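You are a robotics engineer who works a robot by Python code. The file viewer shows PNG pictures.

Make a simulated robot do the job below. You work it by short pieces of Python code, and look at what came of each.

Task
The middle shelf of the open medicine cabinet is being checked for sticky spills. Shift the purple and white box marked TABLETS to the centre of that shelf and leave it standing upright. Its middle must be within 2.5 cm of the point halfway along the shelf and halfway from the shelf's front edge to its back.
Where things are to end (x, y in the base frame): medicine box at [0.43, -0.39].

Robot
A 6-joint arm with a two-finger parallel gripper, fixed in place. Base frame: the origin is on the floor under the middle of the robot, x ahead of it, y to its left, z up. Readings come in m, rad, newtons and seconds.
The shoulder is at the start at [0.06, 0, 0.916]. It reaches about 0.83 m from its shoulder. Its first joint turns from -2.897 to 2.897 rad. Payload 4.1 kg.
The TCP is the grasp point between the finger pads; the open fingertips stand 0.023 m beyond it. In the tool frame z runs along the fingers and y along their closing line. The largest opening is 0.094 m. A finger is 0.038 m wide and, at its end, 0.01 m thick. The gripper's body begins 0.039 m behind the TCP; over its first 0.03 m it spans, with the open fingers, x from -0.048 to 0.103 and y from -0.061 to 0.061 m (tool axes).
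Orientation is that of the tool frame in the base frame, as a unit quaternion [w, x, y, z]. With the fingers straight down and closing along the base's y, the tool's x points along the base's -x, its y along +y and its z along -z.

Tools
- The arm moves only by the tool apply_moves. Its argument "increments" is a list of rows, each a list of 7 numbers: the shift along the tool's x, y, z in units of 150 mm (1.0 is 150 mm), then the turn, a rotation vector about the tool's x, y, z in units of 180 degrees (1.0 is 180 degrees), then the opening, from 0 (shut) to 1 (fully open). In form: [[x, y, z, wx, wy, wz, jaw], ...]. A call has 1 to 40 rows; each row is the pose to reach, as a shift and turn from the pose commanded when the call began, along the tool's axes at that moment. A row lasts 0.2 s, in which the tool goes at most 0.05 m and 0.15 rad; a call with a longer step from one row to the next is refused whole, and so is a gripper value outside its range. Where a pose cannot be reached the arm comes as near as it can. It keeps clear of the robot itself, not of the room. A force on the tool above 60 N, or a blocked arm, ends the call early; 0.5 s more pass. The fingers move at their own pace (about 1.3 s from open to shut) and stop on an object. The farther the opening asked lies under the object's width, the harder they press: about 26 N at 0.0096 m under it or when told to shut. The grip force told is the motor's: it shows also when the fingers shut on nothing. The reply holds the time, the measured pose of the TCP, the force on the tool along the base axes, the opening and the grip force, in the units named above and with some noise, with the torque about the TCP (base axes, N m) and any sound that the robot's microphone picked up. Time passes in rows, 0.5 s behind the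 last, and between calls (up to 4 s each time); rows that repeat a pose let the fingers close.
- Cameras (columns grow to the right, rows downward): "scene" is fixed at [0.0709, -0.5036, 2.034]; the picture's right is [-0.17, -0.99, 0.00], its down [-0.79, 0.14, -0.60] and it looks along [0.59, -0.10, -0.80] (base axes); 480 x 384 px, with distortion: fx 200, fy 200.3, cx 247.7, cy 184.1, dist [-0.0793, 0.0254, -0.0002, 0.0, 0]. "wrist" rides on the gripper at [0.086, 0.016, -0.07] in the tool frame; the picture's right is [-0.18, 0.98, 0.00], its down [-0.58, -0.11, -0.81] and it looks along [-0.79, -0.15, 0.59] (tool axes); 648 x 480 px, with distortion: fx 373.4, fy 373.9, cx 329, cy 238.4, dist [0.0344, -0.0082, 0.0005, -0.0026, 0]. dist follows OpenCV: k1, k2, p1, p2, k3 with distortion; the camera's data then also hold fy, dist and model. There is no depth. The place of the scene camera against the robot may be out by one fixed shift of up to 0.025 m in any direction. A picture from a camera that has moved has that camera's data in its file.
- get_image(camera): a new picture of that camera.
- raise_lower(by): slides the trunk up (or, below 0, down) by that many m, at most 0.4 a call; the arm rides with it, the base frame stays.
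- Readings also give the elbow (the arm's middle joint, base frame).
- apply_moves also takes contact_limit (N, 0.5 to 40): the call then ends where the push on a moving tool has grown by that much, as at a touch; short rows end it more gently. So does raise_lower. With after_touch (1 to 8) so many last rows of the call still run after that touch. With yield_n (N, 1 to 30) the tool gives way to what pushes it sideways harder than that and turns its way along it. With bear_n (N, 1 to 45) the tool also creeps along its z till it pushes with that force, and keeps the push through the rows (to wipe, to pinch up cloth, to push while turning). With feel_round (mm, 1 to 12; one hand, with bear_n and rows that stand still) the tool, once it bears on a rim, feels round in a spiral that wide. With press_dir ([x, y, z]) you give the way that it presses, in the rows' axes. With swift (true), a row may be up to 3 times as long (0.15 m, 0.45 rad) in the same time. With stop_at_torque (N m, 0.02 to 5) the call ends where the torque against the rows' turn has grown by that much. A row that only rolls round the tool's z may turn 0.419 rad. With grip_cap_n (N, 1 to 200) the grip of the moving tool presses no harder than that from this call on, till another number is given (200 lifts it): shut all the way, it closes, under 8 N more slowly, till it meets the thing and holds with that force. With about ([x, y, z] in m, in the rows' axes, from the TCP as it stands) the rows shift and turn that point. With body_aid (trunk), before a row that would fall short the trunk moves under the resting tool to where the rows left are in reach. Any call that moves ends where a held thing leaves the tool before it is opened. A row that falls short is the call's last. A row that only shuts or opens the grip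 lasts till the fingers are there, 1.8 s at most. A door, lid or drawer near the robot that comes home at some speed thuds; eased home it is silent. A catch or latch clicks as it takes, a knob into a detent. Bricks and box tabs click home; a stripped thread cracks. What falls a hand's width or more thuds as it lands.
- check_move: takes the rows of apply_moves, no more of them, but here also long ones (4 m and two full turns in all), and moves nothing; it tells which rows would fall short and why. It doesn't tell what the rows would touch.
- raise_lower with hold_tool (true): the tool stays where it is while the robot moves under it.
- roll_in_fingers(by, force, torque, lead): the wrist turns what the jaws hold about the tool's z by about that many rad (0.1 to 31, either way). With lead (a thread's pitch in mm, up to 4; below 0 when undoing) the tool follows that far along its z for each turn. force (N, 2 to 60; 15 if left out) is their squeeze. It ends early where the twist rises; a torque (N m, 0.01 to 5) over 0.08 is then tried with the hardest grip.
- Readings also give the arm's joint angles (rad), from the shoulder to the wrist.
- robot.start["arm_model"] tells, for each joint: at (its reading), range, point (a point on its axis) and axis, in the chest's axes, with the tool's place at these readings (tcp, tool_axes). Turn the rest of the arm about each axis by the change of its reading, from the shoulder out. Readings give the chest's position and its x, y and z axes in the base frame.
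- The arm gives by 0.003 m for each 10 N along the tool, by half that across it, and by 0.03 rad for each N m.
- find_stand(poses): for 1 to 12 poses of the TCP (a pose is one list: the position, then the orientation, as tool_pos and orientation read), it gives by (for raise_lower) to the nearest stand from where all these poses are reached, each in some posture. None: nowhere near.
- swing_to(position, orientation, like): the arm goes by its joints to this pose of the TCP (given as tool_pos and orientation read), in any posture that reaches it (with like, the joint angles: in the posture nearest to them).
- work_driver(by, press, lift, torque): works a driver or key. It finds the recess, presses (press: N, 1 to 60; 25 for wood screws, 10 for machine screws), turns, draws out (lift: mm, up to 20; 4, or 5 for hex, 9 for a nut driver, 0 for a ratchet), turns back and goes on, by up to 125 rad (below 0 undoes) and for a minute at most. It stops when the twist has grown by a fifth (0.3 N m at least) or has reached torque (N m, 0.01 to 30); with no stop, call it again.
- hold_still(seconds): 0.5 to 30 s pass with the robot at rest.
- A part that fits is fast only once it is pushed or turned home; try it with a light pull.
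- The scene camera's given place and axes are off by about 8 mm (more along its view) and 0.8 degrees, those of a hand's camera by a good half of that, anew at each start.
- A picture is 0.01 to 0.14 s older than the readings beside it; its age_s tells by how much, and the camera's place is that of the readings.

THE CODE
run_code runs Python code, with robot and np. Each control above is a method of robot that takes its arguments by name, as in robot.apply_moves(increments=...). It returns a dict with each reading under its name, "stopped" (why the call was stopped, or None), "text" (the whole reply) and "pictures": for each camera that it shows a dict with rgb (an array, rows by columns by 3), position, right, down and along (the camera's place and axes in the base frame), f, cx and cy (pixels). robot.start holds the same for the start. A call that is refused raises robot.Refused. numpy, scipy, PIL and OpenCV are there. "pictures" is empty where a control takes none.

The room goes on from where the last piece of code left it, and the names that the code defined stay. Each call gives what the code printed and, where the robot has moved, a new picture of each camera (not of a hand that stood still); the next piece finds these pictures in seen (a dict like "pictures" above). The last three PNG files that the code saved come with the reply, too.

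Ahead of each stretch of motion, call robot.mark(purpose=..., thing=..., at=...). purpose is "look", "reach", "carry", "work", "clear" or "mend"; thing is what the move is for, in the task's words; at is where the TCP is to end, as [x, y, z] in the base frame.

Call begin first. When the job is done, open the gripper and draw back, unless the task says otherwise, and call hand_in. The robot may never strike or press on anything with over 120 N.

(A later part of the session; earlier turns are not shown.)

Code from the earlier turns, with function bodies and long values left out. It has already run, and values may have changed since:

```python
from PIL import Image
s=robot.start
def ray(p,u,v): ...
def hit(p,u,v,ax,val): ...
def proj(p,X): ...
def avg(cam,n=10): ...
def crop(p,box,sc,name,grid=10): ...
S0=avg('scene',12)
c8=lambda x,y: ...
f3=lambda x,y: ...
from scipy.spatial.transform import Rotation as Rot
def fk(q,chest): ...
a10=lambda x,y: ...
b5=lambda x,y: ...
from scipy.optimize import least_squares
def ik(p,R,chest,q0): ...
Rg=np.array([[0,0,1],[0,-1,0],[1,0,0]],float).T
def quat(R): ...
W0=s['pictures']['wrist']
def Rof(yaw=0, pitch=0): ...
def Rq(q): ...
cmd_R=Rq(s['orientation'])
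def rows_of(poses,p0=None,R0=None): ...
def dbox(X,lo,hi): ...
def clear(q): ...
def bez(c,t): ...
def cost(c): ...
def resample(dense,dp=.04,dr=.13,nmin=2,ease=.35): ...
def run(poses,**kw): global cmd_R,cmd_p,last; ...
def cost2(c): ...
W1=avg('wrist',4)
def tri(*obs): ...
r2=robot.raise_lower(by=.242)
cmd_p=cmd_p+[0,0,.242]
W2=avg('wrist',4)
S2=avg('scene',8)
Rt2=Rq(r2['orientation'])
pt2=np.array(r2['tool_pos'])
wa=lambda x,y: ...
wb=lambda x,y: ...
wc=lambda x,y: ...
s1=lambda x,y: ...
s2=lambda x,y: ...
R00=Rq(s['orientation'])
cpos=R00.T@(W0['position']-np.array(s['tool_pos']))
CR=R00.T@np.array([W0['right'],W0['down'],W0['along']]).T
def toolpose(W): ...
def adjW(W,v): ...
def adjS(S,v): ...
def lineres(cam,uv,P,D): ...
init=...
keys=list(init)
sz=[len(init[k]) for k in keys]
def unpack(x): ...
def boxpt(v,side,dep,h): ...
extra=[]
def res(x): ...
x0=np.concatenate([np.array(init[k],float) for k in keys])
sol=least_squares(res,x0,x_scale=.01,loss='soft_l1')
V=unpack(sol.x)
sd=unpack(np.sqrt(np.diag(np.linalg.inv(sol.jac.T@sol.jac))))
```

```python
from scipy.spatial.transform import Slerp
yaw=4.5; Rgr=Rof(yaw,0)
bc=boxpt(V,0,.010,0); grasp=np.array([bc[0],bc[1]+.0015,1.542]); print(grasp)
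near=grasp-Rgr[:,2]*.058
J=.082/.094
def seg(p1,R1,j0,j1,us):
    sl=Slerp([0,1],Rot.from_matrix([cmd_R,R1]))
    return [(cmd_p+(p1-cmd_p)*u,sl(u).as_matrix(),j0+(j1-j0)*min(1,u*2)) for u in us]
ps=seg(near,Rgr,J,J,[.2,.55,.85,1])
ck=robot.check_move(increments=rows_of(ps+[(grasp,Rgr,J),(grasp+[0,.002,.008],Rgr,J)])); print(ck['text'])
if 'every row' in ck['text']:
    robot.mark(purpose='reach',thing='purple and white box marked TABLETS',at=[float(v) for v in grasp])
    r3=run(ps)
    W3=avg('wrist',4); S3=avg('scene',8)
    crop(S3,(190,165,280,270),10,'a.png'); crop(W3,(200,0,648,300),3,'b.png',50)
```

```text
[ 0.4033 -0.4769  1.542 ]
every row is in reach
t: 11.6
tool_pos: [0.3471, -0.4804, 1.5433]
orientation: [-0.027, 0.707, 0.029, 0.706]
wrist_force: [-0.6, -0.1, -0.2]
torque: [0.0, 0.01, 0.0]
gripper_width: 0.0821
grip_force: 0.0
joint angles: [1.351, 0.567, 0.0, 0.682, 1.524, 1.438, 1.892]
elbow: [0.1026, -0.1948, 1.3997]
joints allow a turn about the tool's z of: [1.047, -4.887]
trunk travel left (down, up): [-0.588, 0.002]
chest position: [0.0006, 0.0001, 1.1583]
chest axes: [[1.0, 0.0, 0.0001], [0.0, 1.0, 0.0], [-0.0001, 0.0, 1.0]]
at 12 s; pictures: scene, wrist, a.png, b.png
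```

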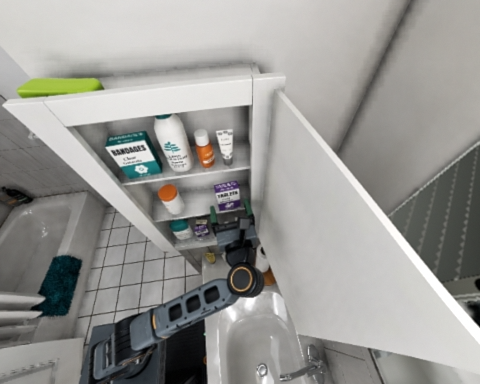

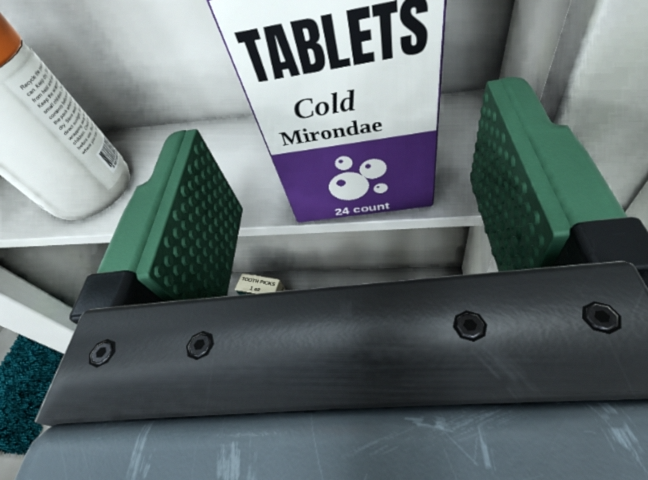

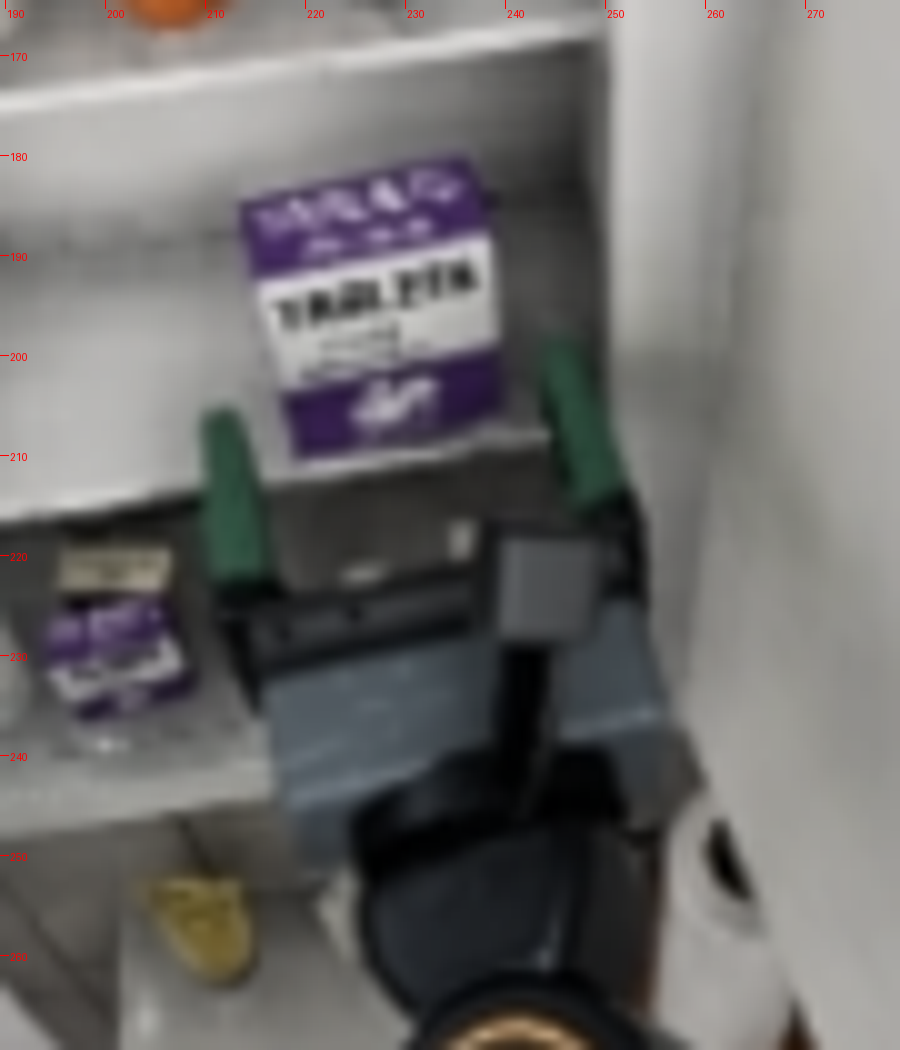

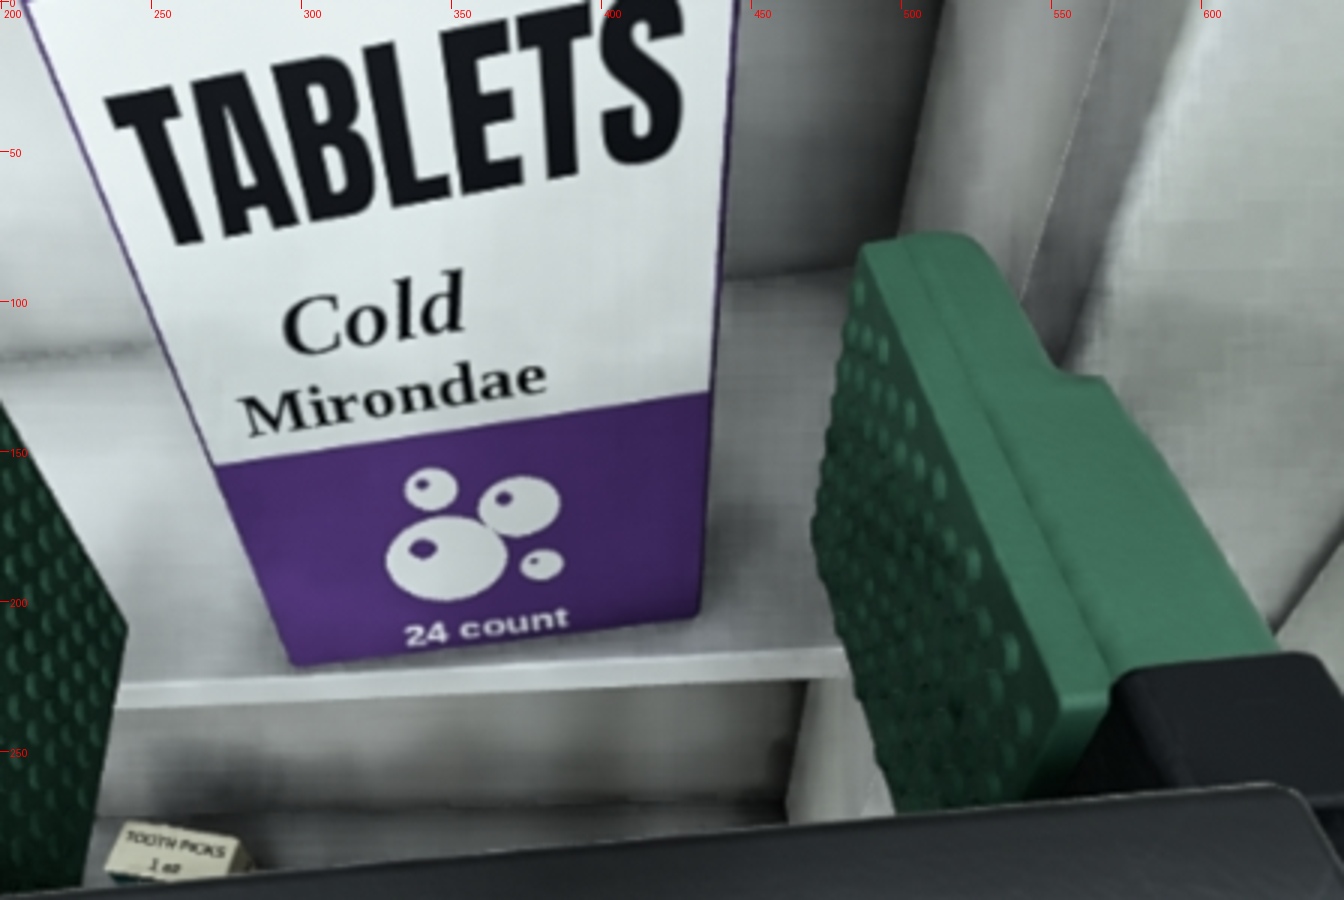

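```python
w3=lambda x,y:(200+x/3-.5,y/3-.5)
c=adjW(W3,V['w'])
obs3=[(1,0,w3(292,669)),(-1,0,w3(699,616)),(1,1,w3(212,467)),(-1,1,w3(714,391))]
for sd_,h,u in obs3: print(proj(c,boxpt(V,sd_,0,h*V['box'][6]))[0],np.array(u))
def e3(v,S,pt,ln):
    c=adjW(W3,v['w'])
    for sd_,h,u in obs3: pt(c,boxpt(v,sd_,0,h*v['box'][6]),u,2)
    for uv in [w3(125,685),w3(835,648)]: ln(c,uv,[v['xf'],0,v['zs']],[0,1,0],2)
    for uv in [w3(1195,0),w3(1075,345)]: ln(c,uv,[v['xfr'],v['yr'],0],[0,0,1],4)
extra=[e3]
sol=least_squares(res,sol.x,x_scale=.01,loss='cauchy'); V=unpack(sol.x)
for k in keys[:11]: print(k,np.round(V[k],4))
print(np.round(sol.fun[-12:],1))
c=adjW(W3,V['w']); b=adjW(W2,V['w']); S=adjS(S0,V['s'])
p3,R3=toolpose(W3); print(p3,cmd_p)
for sd_ in(1,-1):
    for dp in (0,V['box'][5]): print('corner in tool',R3.T@(boxpt(V,sd_,dp,.056)-p3))
print('frame edge in tool',R3.T@(np.array([V['xfr'],V['yr'],1.542])-p3))
print('back right corner',hit(b,*wa(1000,120),2,V['zs']),'left wall/shelf',hit(b,*wc(0,305),2,V['zs']),hit(b,*wc(55,232),2,V['zs']),hit(S,*a10(135,610),2,V['zs']))
print('bottle right',hit(b,*wc(284,243),2,V['zs']),hit(c,130,175,2,V['zs']),'front',hit(b,*wc(175,308),2,V['zs']))
```

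```text
[299.0796 220.4803] [296.8333 222.5   ]
[434.5717 203.5301] [432.5    204.8333]
[272.6221 153.5049] [270.1667 155.1667]
[439.5736 127.9705] [437.5    129.8333]
w [-0.0051 -0.0051  0.001   0.0034  0.0026  0.0001]
s [ 0.0159  0.018  -0.0092  0.0037  0.0078  0.0045]
box [ 0.3915 -0.4792  0.0915  0.0641  0.0991  0.0275  0.0424]
zs 1.4876
xf 0.3868
xb 0.4813
yr -0.5398
yl -0.2478
xfr 0.3716
zb 1.2917
zt 1.6775
[ 0.8 -0.3  0.7  0.   0.7 -0.1  0.7 -0.2 -0.1  0.1 -0.4 -0.1]
[ 0.3468 -0.4806  1.5428] [ 0.3455 -0.4814  1.542 ]
corner in tool [ 0.0009 -0.0299  0.0443]
corner in tool [ 0.0009 -0.0302  0.0717]
corner in tool [0.0006 0.0342 0.045 ]
corner in tool [0.0006 0.0339 0.0725]
frame edge in tool [-0.0011  0.061   0.0201]
back right corner [ 0.4777 -0.5518  1.4876] left wall/shelf [ 0.4151 -0.2416  1.4876] [ 0.4553 -0.2405  1.4876] [ 0.3877 -0.2477  1.4876]
bottle right [ 0.426  -0.3399  1.4876] [ 0.4311 -0.3371  1.4876] front [ 0.3998 -0.3117  1.4876]
at 12 s; pictures: none, as the robot has not moved
```

```python
g1=cmd_p+Rgr[:,2]*.055
g2=g1+Rgr[:,1]*.002
robot.mark(purpose='reach',thing='purple and white box marked TABLETS',at=[float(v) for v in g2])
r4=run(seg(g1,Rgr,J,J,[.25,.5,.75,1]),contact_limit=6)
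if r4['stopped'] is None:
    r5=run([(g2,Rgr,.076/.094),(g2,Rgr,0.0)],grip_cap_n=12)
```

```text
t: 14.2
tool_pos: [0.4028, -0.4764, 1.5417]
orientation: [-0.027, 0.707, 0.028, 0.706]
wrist_force: [0.0, -0.6, -0.1]
torque: [-0.01, 0.02, -0.02]
gripper_width: 0.0821
grip_force: 0.0
joint angles: [1.246, 0.648, 0.0, 0.55, 1.477, 1.342, 1.953]
elbow: [0.1292, -0.2056, 1.3856]
joints allow a turn about the tool's z of: [1.047, -4.887]
trunk travel left (down, up): [-0.588, 0.002]
chest position: [0.0007, 0.0, 1.1583]
chest axes: [[1.0, 0.0, 0.0], [0.0, 1.0, 0.0], [0.0, 0.0, 1.0]]
t: 15.7
tool_pos: [0.4015, -0.4788, 1.5431]
orientation: [-0.028, 0.707, 0.027, 0.706]
wrist_force: [0.5, 0.6, 0.5]
torque: [-0.01, -0.01, 0.0]
gripper_width: 0.0639
grip_force: 10.3
joint angles: [1.248, 0.667, 0.0, 0.515, 1.475, 1.346, 1.972]
elbow: [0.1307, -0.2095, 1.3806]
joints allow a turn about the tool's z of: [1.047, -4.887]
trunk travel left (down, up): [-0.588, 0.002]
chest position: [0.0007, 0.0, 1.1583]
chest axes: [[1.0, 0.0, 0.0], [0.0, 1.0, 0.0001], [0.0, -0.0001, 1.0]]
at 16 s; pictures: scene, wrist
```

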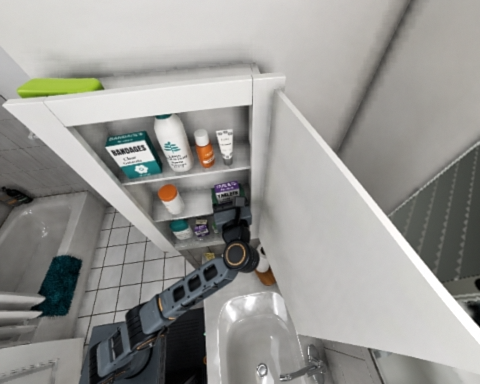

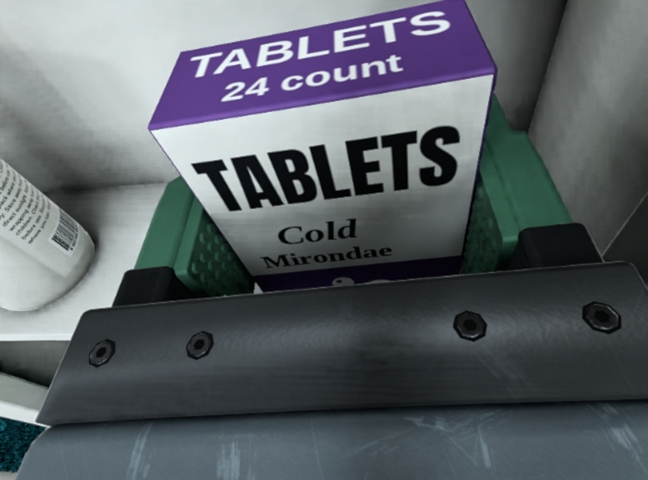

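```python
W4=avg('wrist',4); d4=adjW(W4,V['w']); p4,R4=toolpose(W4)
# box top corners: solve height from known width
for H in (.094,.097,.099,.102):
    C=[hit(d4,*uv,2,V['zs']+H) for uv in [(148,128),(497,69),(181,52),(462,-3)]]
    print(H,np.linalg.norm(C[0]-C[1]),np.linalg.norm(C[0]-C[2]),np.mean(C,0),R4.T@(np.mean(C,0)-p4))
# bottle as vertical cylinder from silhouettes
sil=[(b,wc(135,0)),(b,wc(275,215)),(b,wc(0,145)),(b,wc(130,290)),(c,(28,45)),(c,(122,158)),(c,(0,175)),(c,(40,208)),(d4,(2,160)),(d4,(88,232))]
def fb(x):
    r=[]
    for cam,uv in sil:
        o,d=ray(cam,*uv); dd=d[:2]/np.linalg.norm(d[:2]); e=x[:2]-o[:2]; r.append(abs(e[0]*dd[1]-e[1]*dd[0])-x[2])
    return r
rb=least_squares(fb,[.43,-.31,.027]); print(rb.x,rb.fun)
for uv in [a10(178,335),a10(372,320),a10(270,420),a10(290,240)]: print(hit(S,*uv,2,V['zs']+.095))
print('cap',hit(c,20,38,0,.425))
crop(W4,(0,0,648,380),2,'a.png',50)
```

```text
0.094 0.06938438304480188 0.03073650318212306 [ 0.4127 -0.4765  1.5816] [ 0.0386 -0.0009  0.0112]
0.097 0.06441539369316314 0.028535296652406388 [ 0.407  -0.4778  1.5846] [ 0.0416 -0.0001  0.0054]
0.099 0.06110273412540381 0.027067825632595202 [ 0.4032 -0.4787  1.5866] [0.0436 0.0005 0.0016]
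0.102 0.05613374477376462 0.02486661910287837 [ 0.3976 -0.48    1.5896] [ 0.0466  0.0013 -0.0042]
[ 0.4193 -0.3191  0.0246] [ 0.0009 -0.0009 -0.0014  0.0003 -0.0005 -0.0007  0.0004  0.0007  0.0006
  0.0007]
[ 0.4162 -0.2928  1.5826]
[ 0.4125 -0.3453  1.5826]
[ 0.3849 -0.3197  1.5826]
[ 0.4436 -0.3212  1.5826]
cap [ 0.425  -0.3467  1.5699]
at 16 s; pictures: a.png
```

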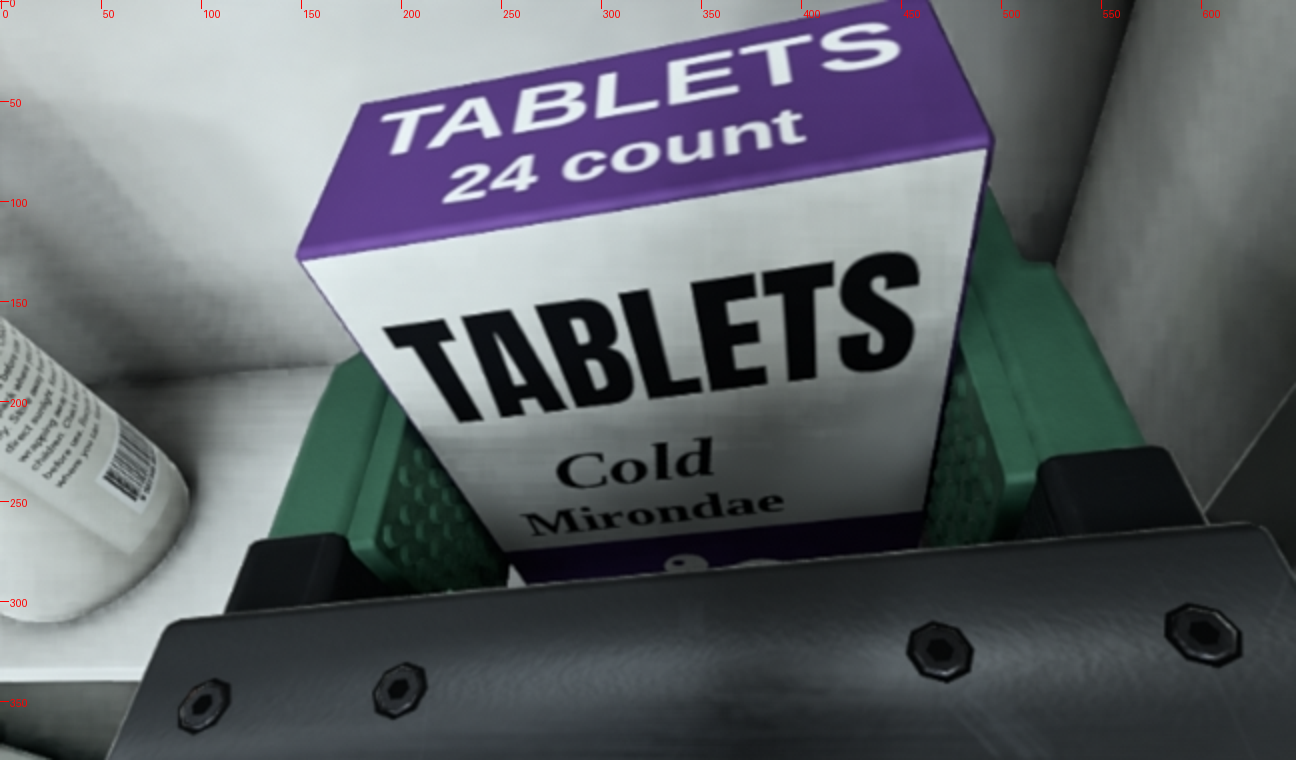

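```python
place=np.array([.428,-.4005,1.542]); p0=cmd_p.copy()
sl=Slerp([0,1],Rot.from_matrix([cmd_R,Rg]))
ps=[(p0+(place-p0)*u+[0,0,h],sl(u).as_matrix(),0.0) for u,h in [(.01,.004),(.06,.008),(.2,.010),(.4,.011),(.6,.011),(.8,.010),(.94,.008),(1,.005)]]
ck=robot.check_move(increments=rows_of(ps)); print(ck['text'])
if 'every row' in ck['text']:
    robot.mark(purpose='carry',thing='purple and white box marked TABLETS',at=[float(v) for v in place])
    r6=run(ps)
    if r6['stopped'] is None and r6['gripper_width']>.06 and np.linalg.norm(r6['wrist_force'])<3:
        r7=run([(place+[0,0,h],Rg,0.0) for h in (.003,.0015,0,-.001)],contact_limit=2.5)
```

```text
every row is in reach
t: 17.8
tool_pos: [0.4281, -0.4005, 1.548]
orientation: [0.001, 0.707, 0.002, 0.707]
wrist_force: [0.8, -0.6, 0.4]
torque: [-0.01, 0.03, 0.02]
gripper_width: 0.0642
grip_force: 10.2
joint angles: [1.126, 0.276, 0.0, 1.107, 1.482, 1.136, 1.777]
elbow: [0.1108, -0.1072, 1.4503]
joints allow a turn about the tool's z of: [1.222, -4.712]
trunk travel left (down, up): [-0.588, 0.002]
chest position: [0.0007, -0.0001, 1.1583]
chest axes: [[1.0, 0.0, 0.0], [0.0, 1.0, 0.0001], [0.0, -0.0001, 1.0]]
t: 19.4
tool_pos: [0.4285, -0.4003, 1.5424]
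orientation: [0.001, 0.707, 0.002, 0.707]
wrist_force: [0.1, -0.3, 0.4]
torque: [0.03, 0.01, 0.0]
gripper_width: 0.0642
grip_force: 10.0
joint angles: [1.126, 0.271, 0.0, 1.131, 1.491, 1.134, 1.758]
elbow: [0.1107, -0.1054, 1.4501]
joints allow a turn about the tool's z of: [1.222, -4.712]
trunk travel left (down, up): [-0.589, 0.001]
chest position: [0.0007, 0.0001, 1.1583]
chest axes: [[1.0, 0.0, 0.0], [0.0, 1.0, 0.0], [0.0, 0.0, 1.0]]
stopped in row 4: the force on the tool changed by as much as was asked; the commanded pose now lies on the row's line, as far along as the tool got
at 19 s; pictures: scene, wrist
```

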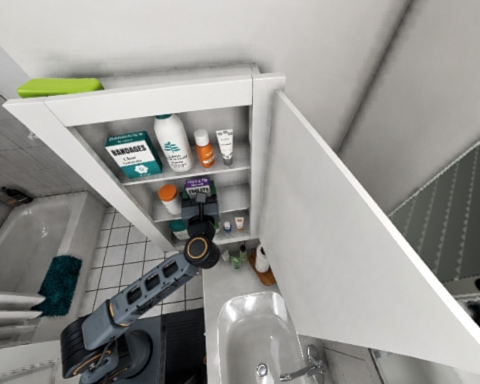

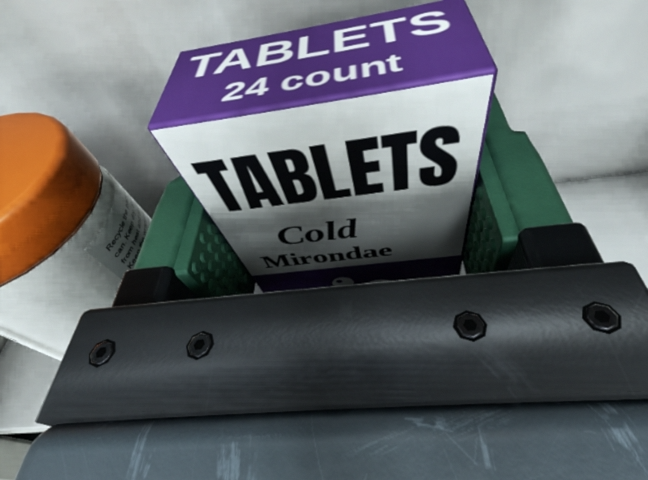

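```python
Jr=.073/.094
p0=cmd_p.copy(); R0=cmd_R.copy()
robot.mark(purpose='clear',thing='purple and white box marked TABLETS',at=[float(v) for v in p0+[-.14,0,0]])
r8=run([(p0,R0,Jr)])
if r8['gripper_width']>.070:
    r9=run([(p0+[-d,0,0],R0,j) for d,j in [(.006,Jr),(.02,Jr),(.04,Jr),(.066,Jr),(.094,Jr),(.118,1.),(.134,1.),(.14,1.)]])
```

```text
t: 19.9
tool_pos: [0.4285, -0.4004, 1.5423]
orientation: [0.0, 0.707, 0.001, 0.707]
wrist_force: [0.4, 0.3, -0.6]
mean force: [0.29, 0.13, 0.03]
torque: [0.02, -0.03, -0.01]
gripper_width: 0.0727
grip_force: 0.0
joint angles: [1.126, 0.271, 0.0, 1.131, 1.491, 1.134, 1.758]
elbow: [0.1107, -0.1054, 1.4501]
joints allow a turn about the tool's z of: [1.222, -4.712]
trunk travel left (down, up): [-0.589, 0.001]
chest position: [0.0007, 0.0001, 1.1583]
chest axes: [[1.0, 0.0, 0.0], [0.0, 1.0, 0.0], [0.0, 0.0, 1.0]]
t: 22.0
tool_pos: [0.2866, -0.4002, 1.5422]
orientation: [0.002, 0.706, 0.0, 0.708]
wrist_force: [-0.2, -0.1, 0.6]
torque: [0.01, -0.03, 0.04]
gripper_width: 0.0939
grip_force: 0.0
joint angles: [1.443, 0.12, 0.0, 1.326, 1.557, 1.445, 1.695]
elbow: [0.0655, -0.0732, 1.4629]
joints allow a turn about the tool's z of: [1.222, -4.712]
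trunk travel left (down, up): [-0.589, 0.001]
chest position: [0.0007, 0.0, 1.1583]
chest axes: [[1.0, 0.0, 0.0], [0.0, 1.0, 0.0001], [0.0, -0.0001, 1.0]]
at 22 s; pictures: scene, wrist
```

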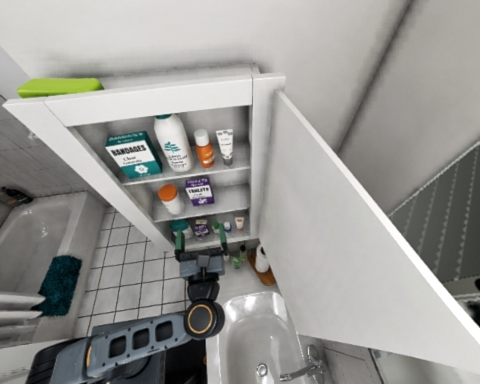

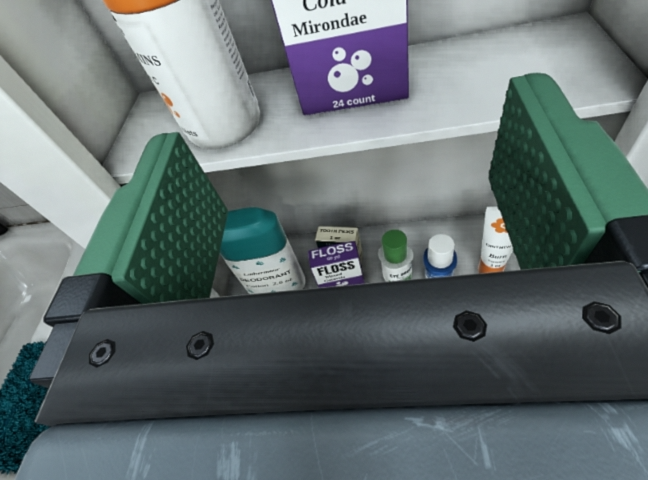

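```python
W5=avg('wrist',4); S5=avg('scene',10); e5=adjW(W5,V['w']); z=V['zs']
BL,BR=hit(e5,304,115,2,z),hit(e5,409,97,2,z); ctr=(BL+BR)/2+[.014,0,0]
cs=np.array([hit(e5,*uv,2,z) for uv in [(97,178),(138,93),(588,11),(655,97)]])
print(BL,BR,'box centre',ctr); print(cs,cs.mean(0)); print('off shelf centre',np.linalg.norm((ctr-cs.mean(0))[:2]),'off given',np.linalg.norm(ctr[:2]-[.43,-.39]))
Image.fromarray(np.hstack([S0['rgb'][100:260,95:285],S5['rgb'][100:260,95:285]])).resize((1520,640),Image.BICUBIC).save('a.png')
```

```text
[ 0.4171 -0.3708  1.4876] [ 0.4183 -0.4346  1.4876] box centre [ 0.4317 -0.4027  1.4876]
[[ 0.3853 -0.2432  1.4876]
 [ 0.4757 -0.2405  1.4876]
 [ 0.4766 -0.5523  1.4876]
 [ 0.3851 -0.5483  1.4876]] [ 0.4307 -0.3961  1.4876]
off shelf centre 0.006720217721768527 off given 0.012825304209294761
at 22 s; pictures: a.png
```

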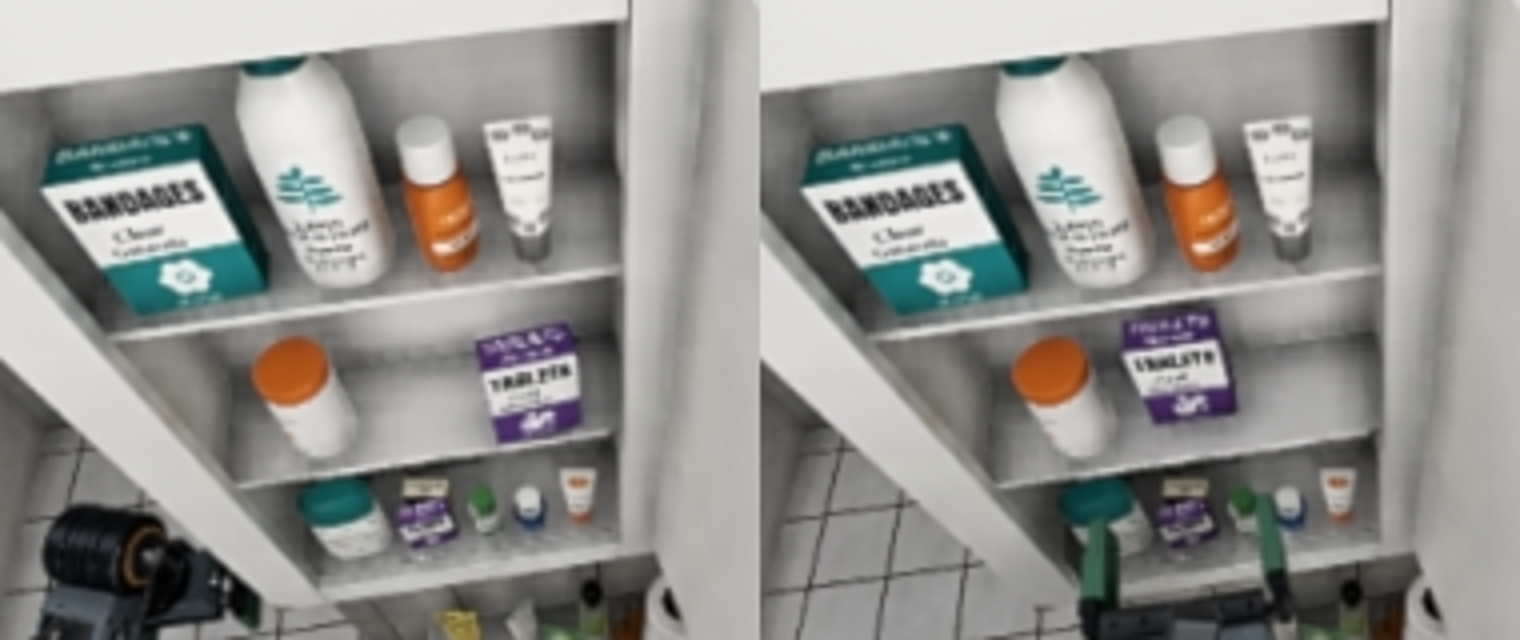

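Request:
hand_in()

```text
Handed in.
```

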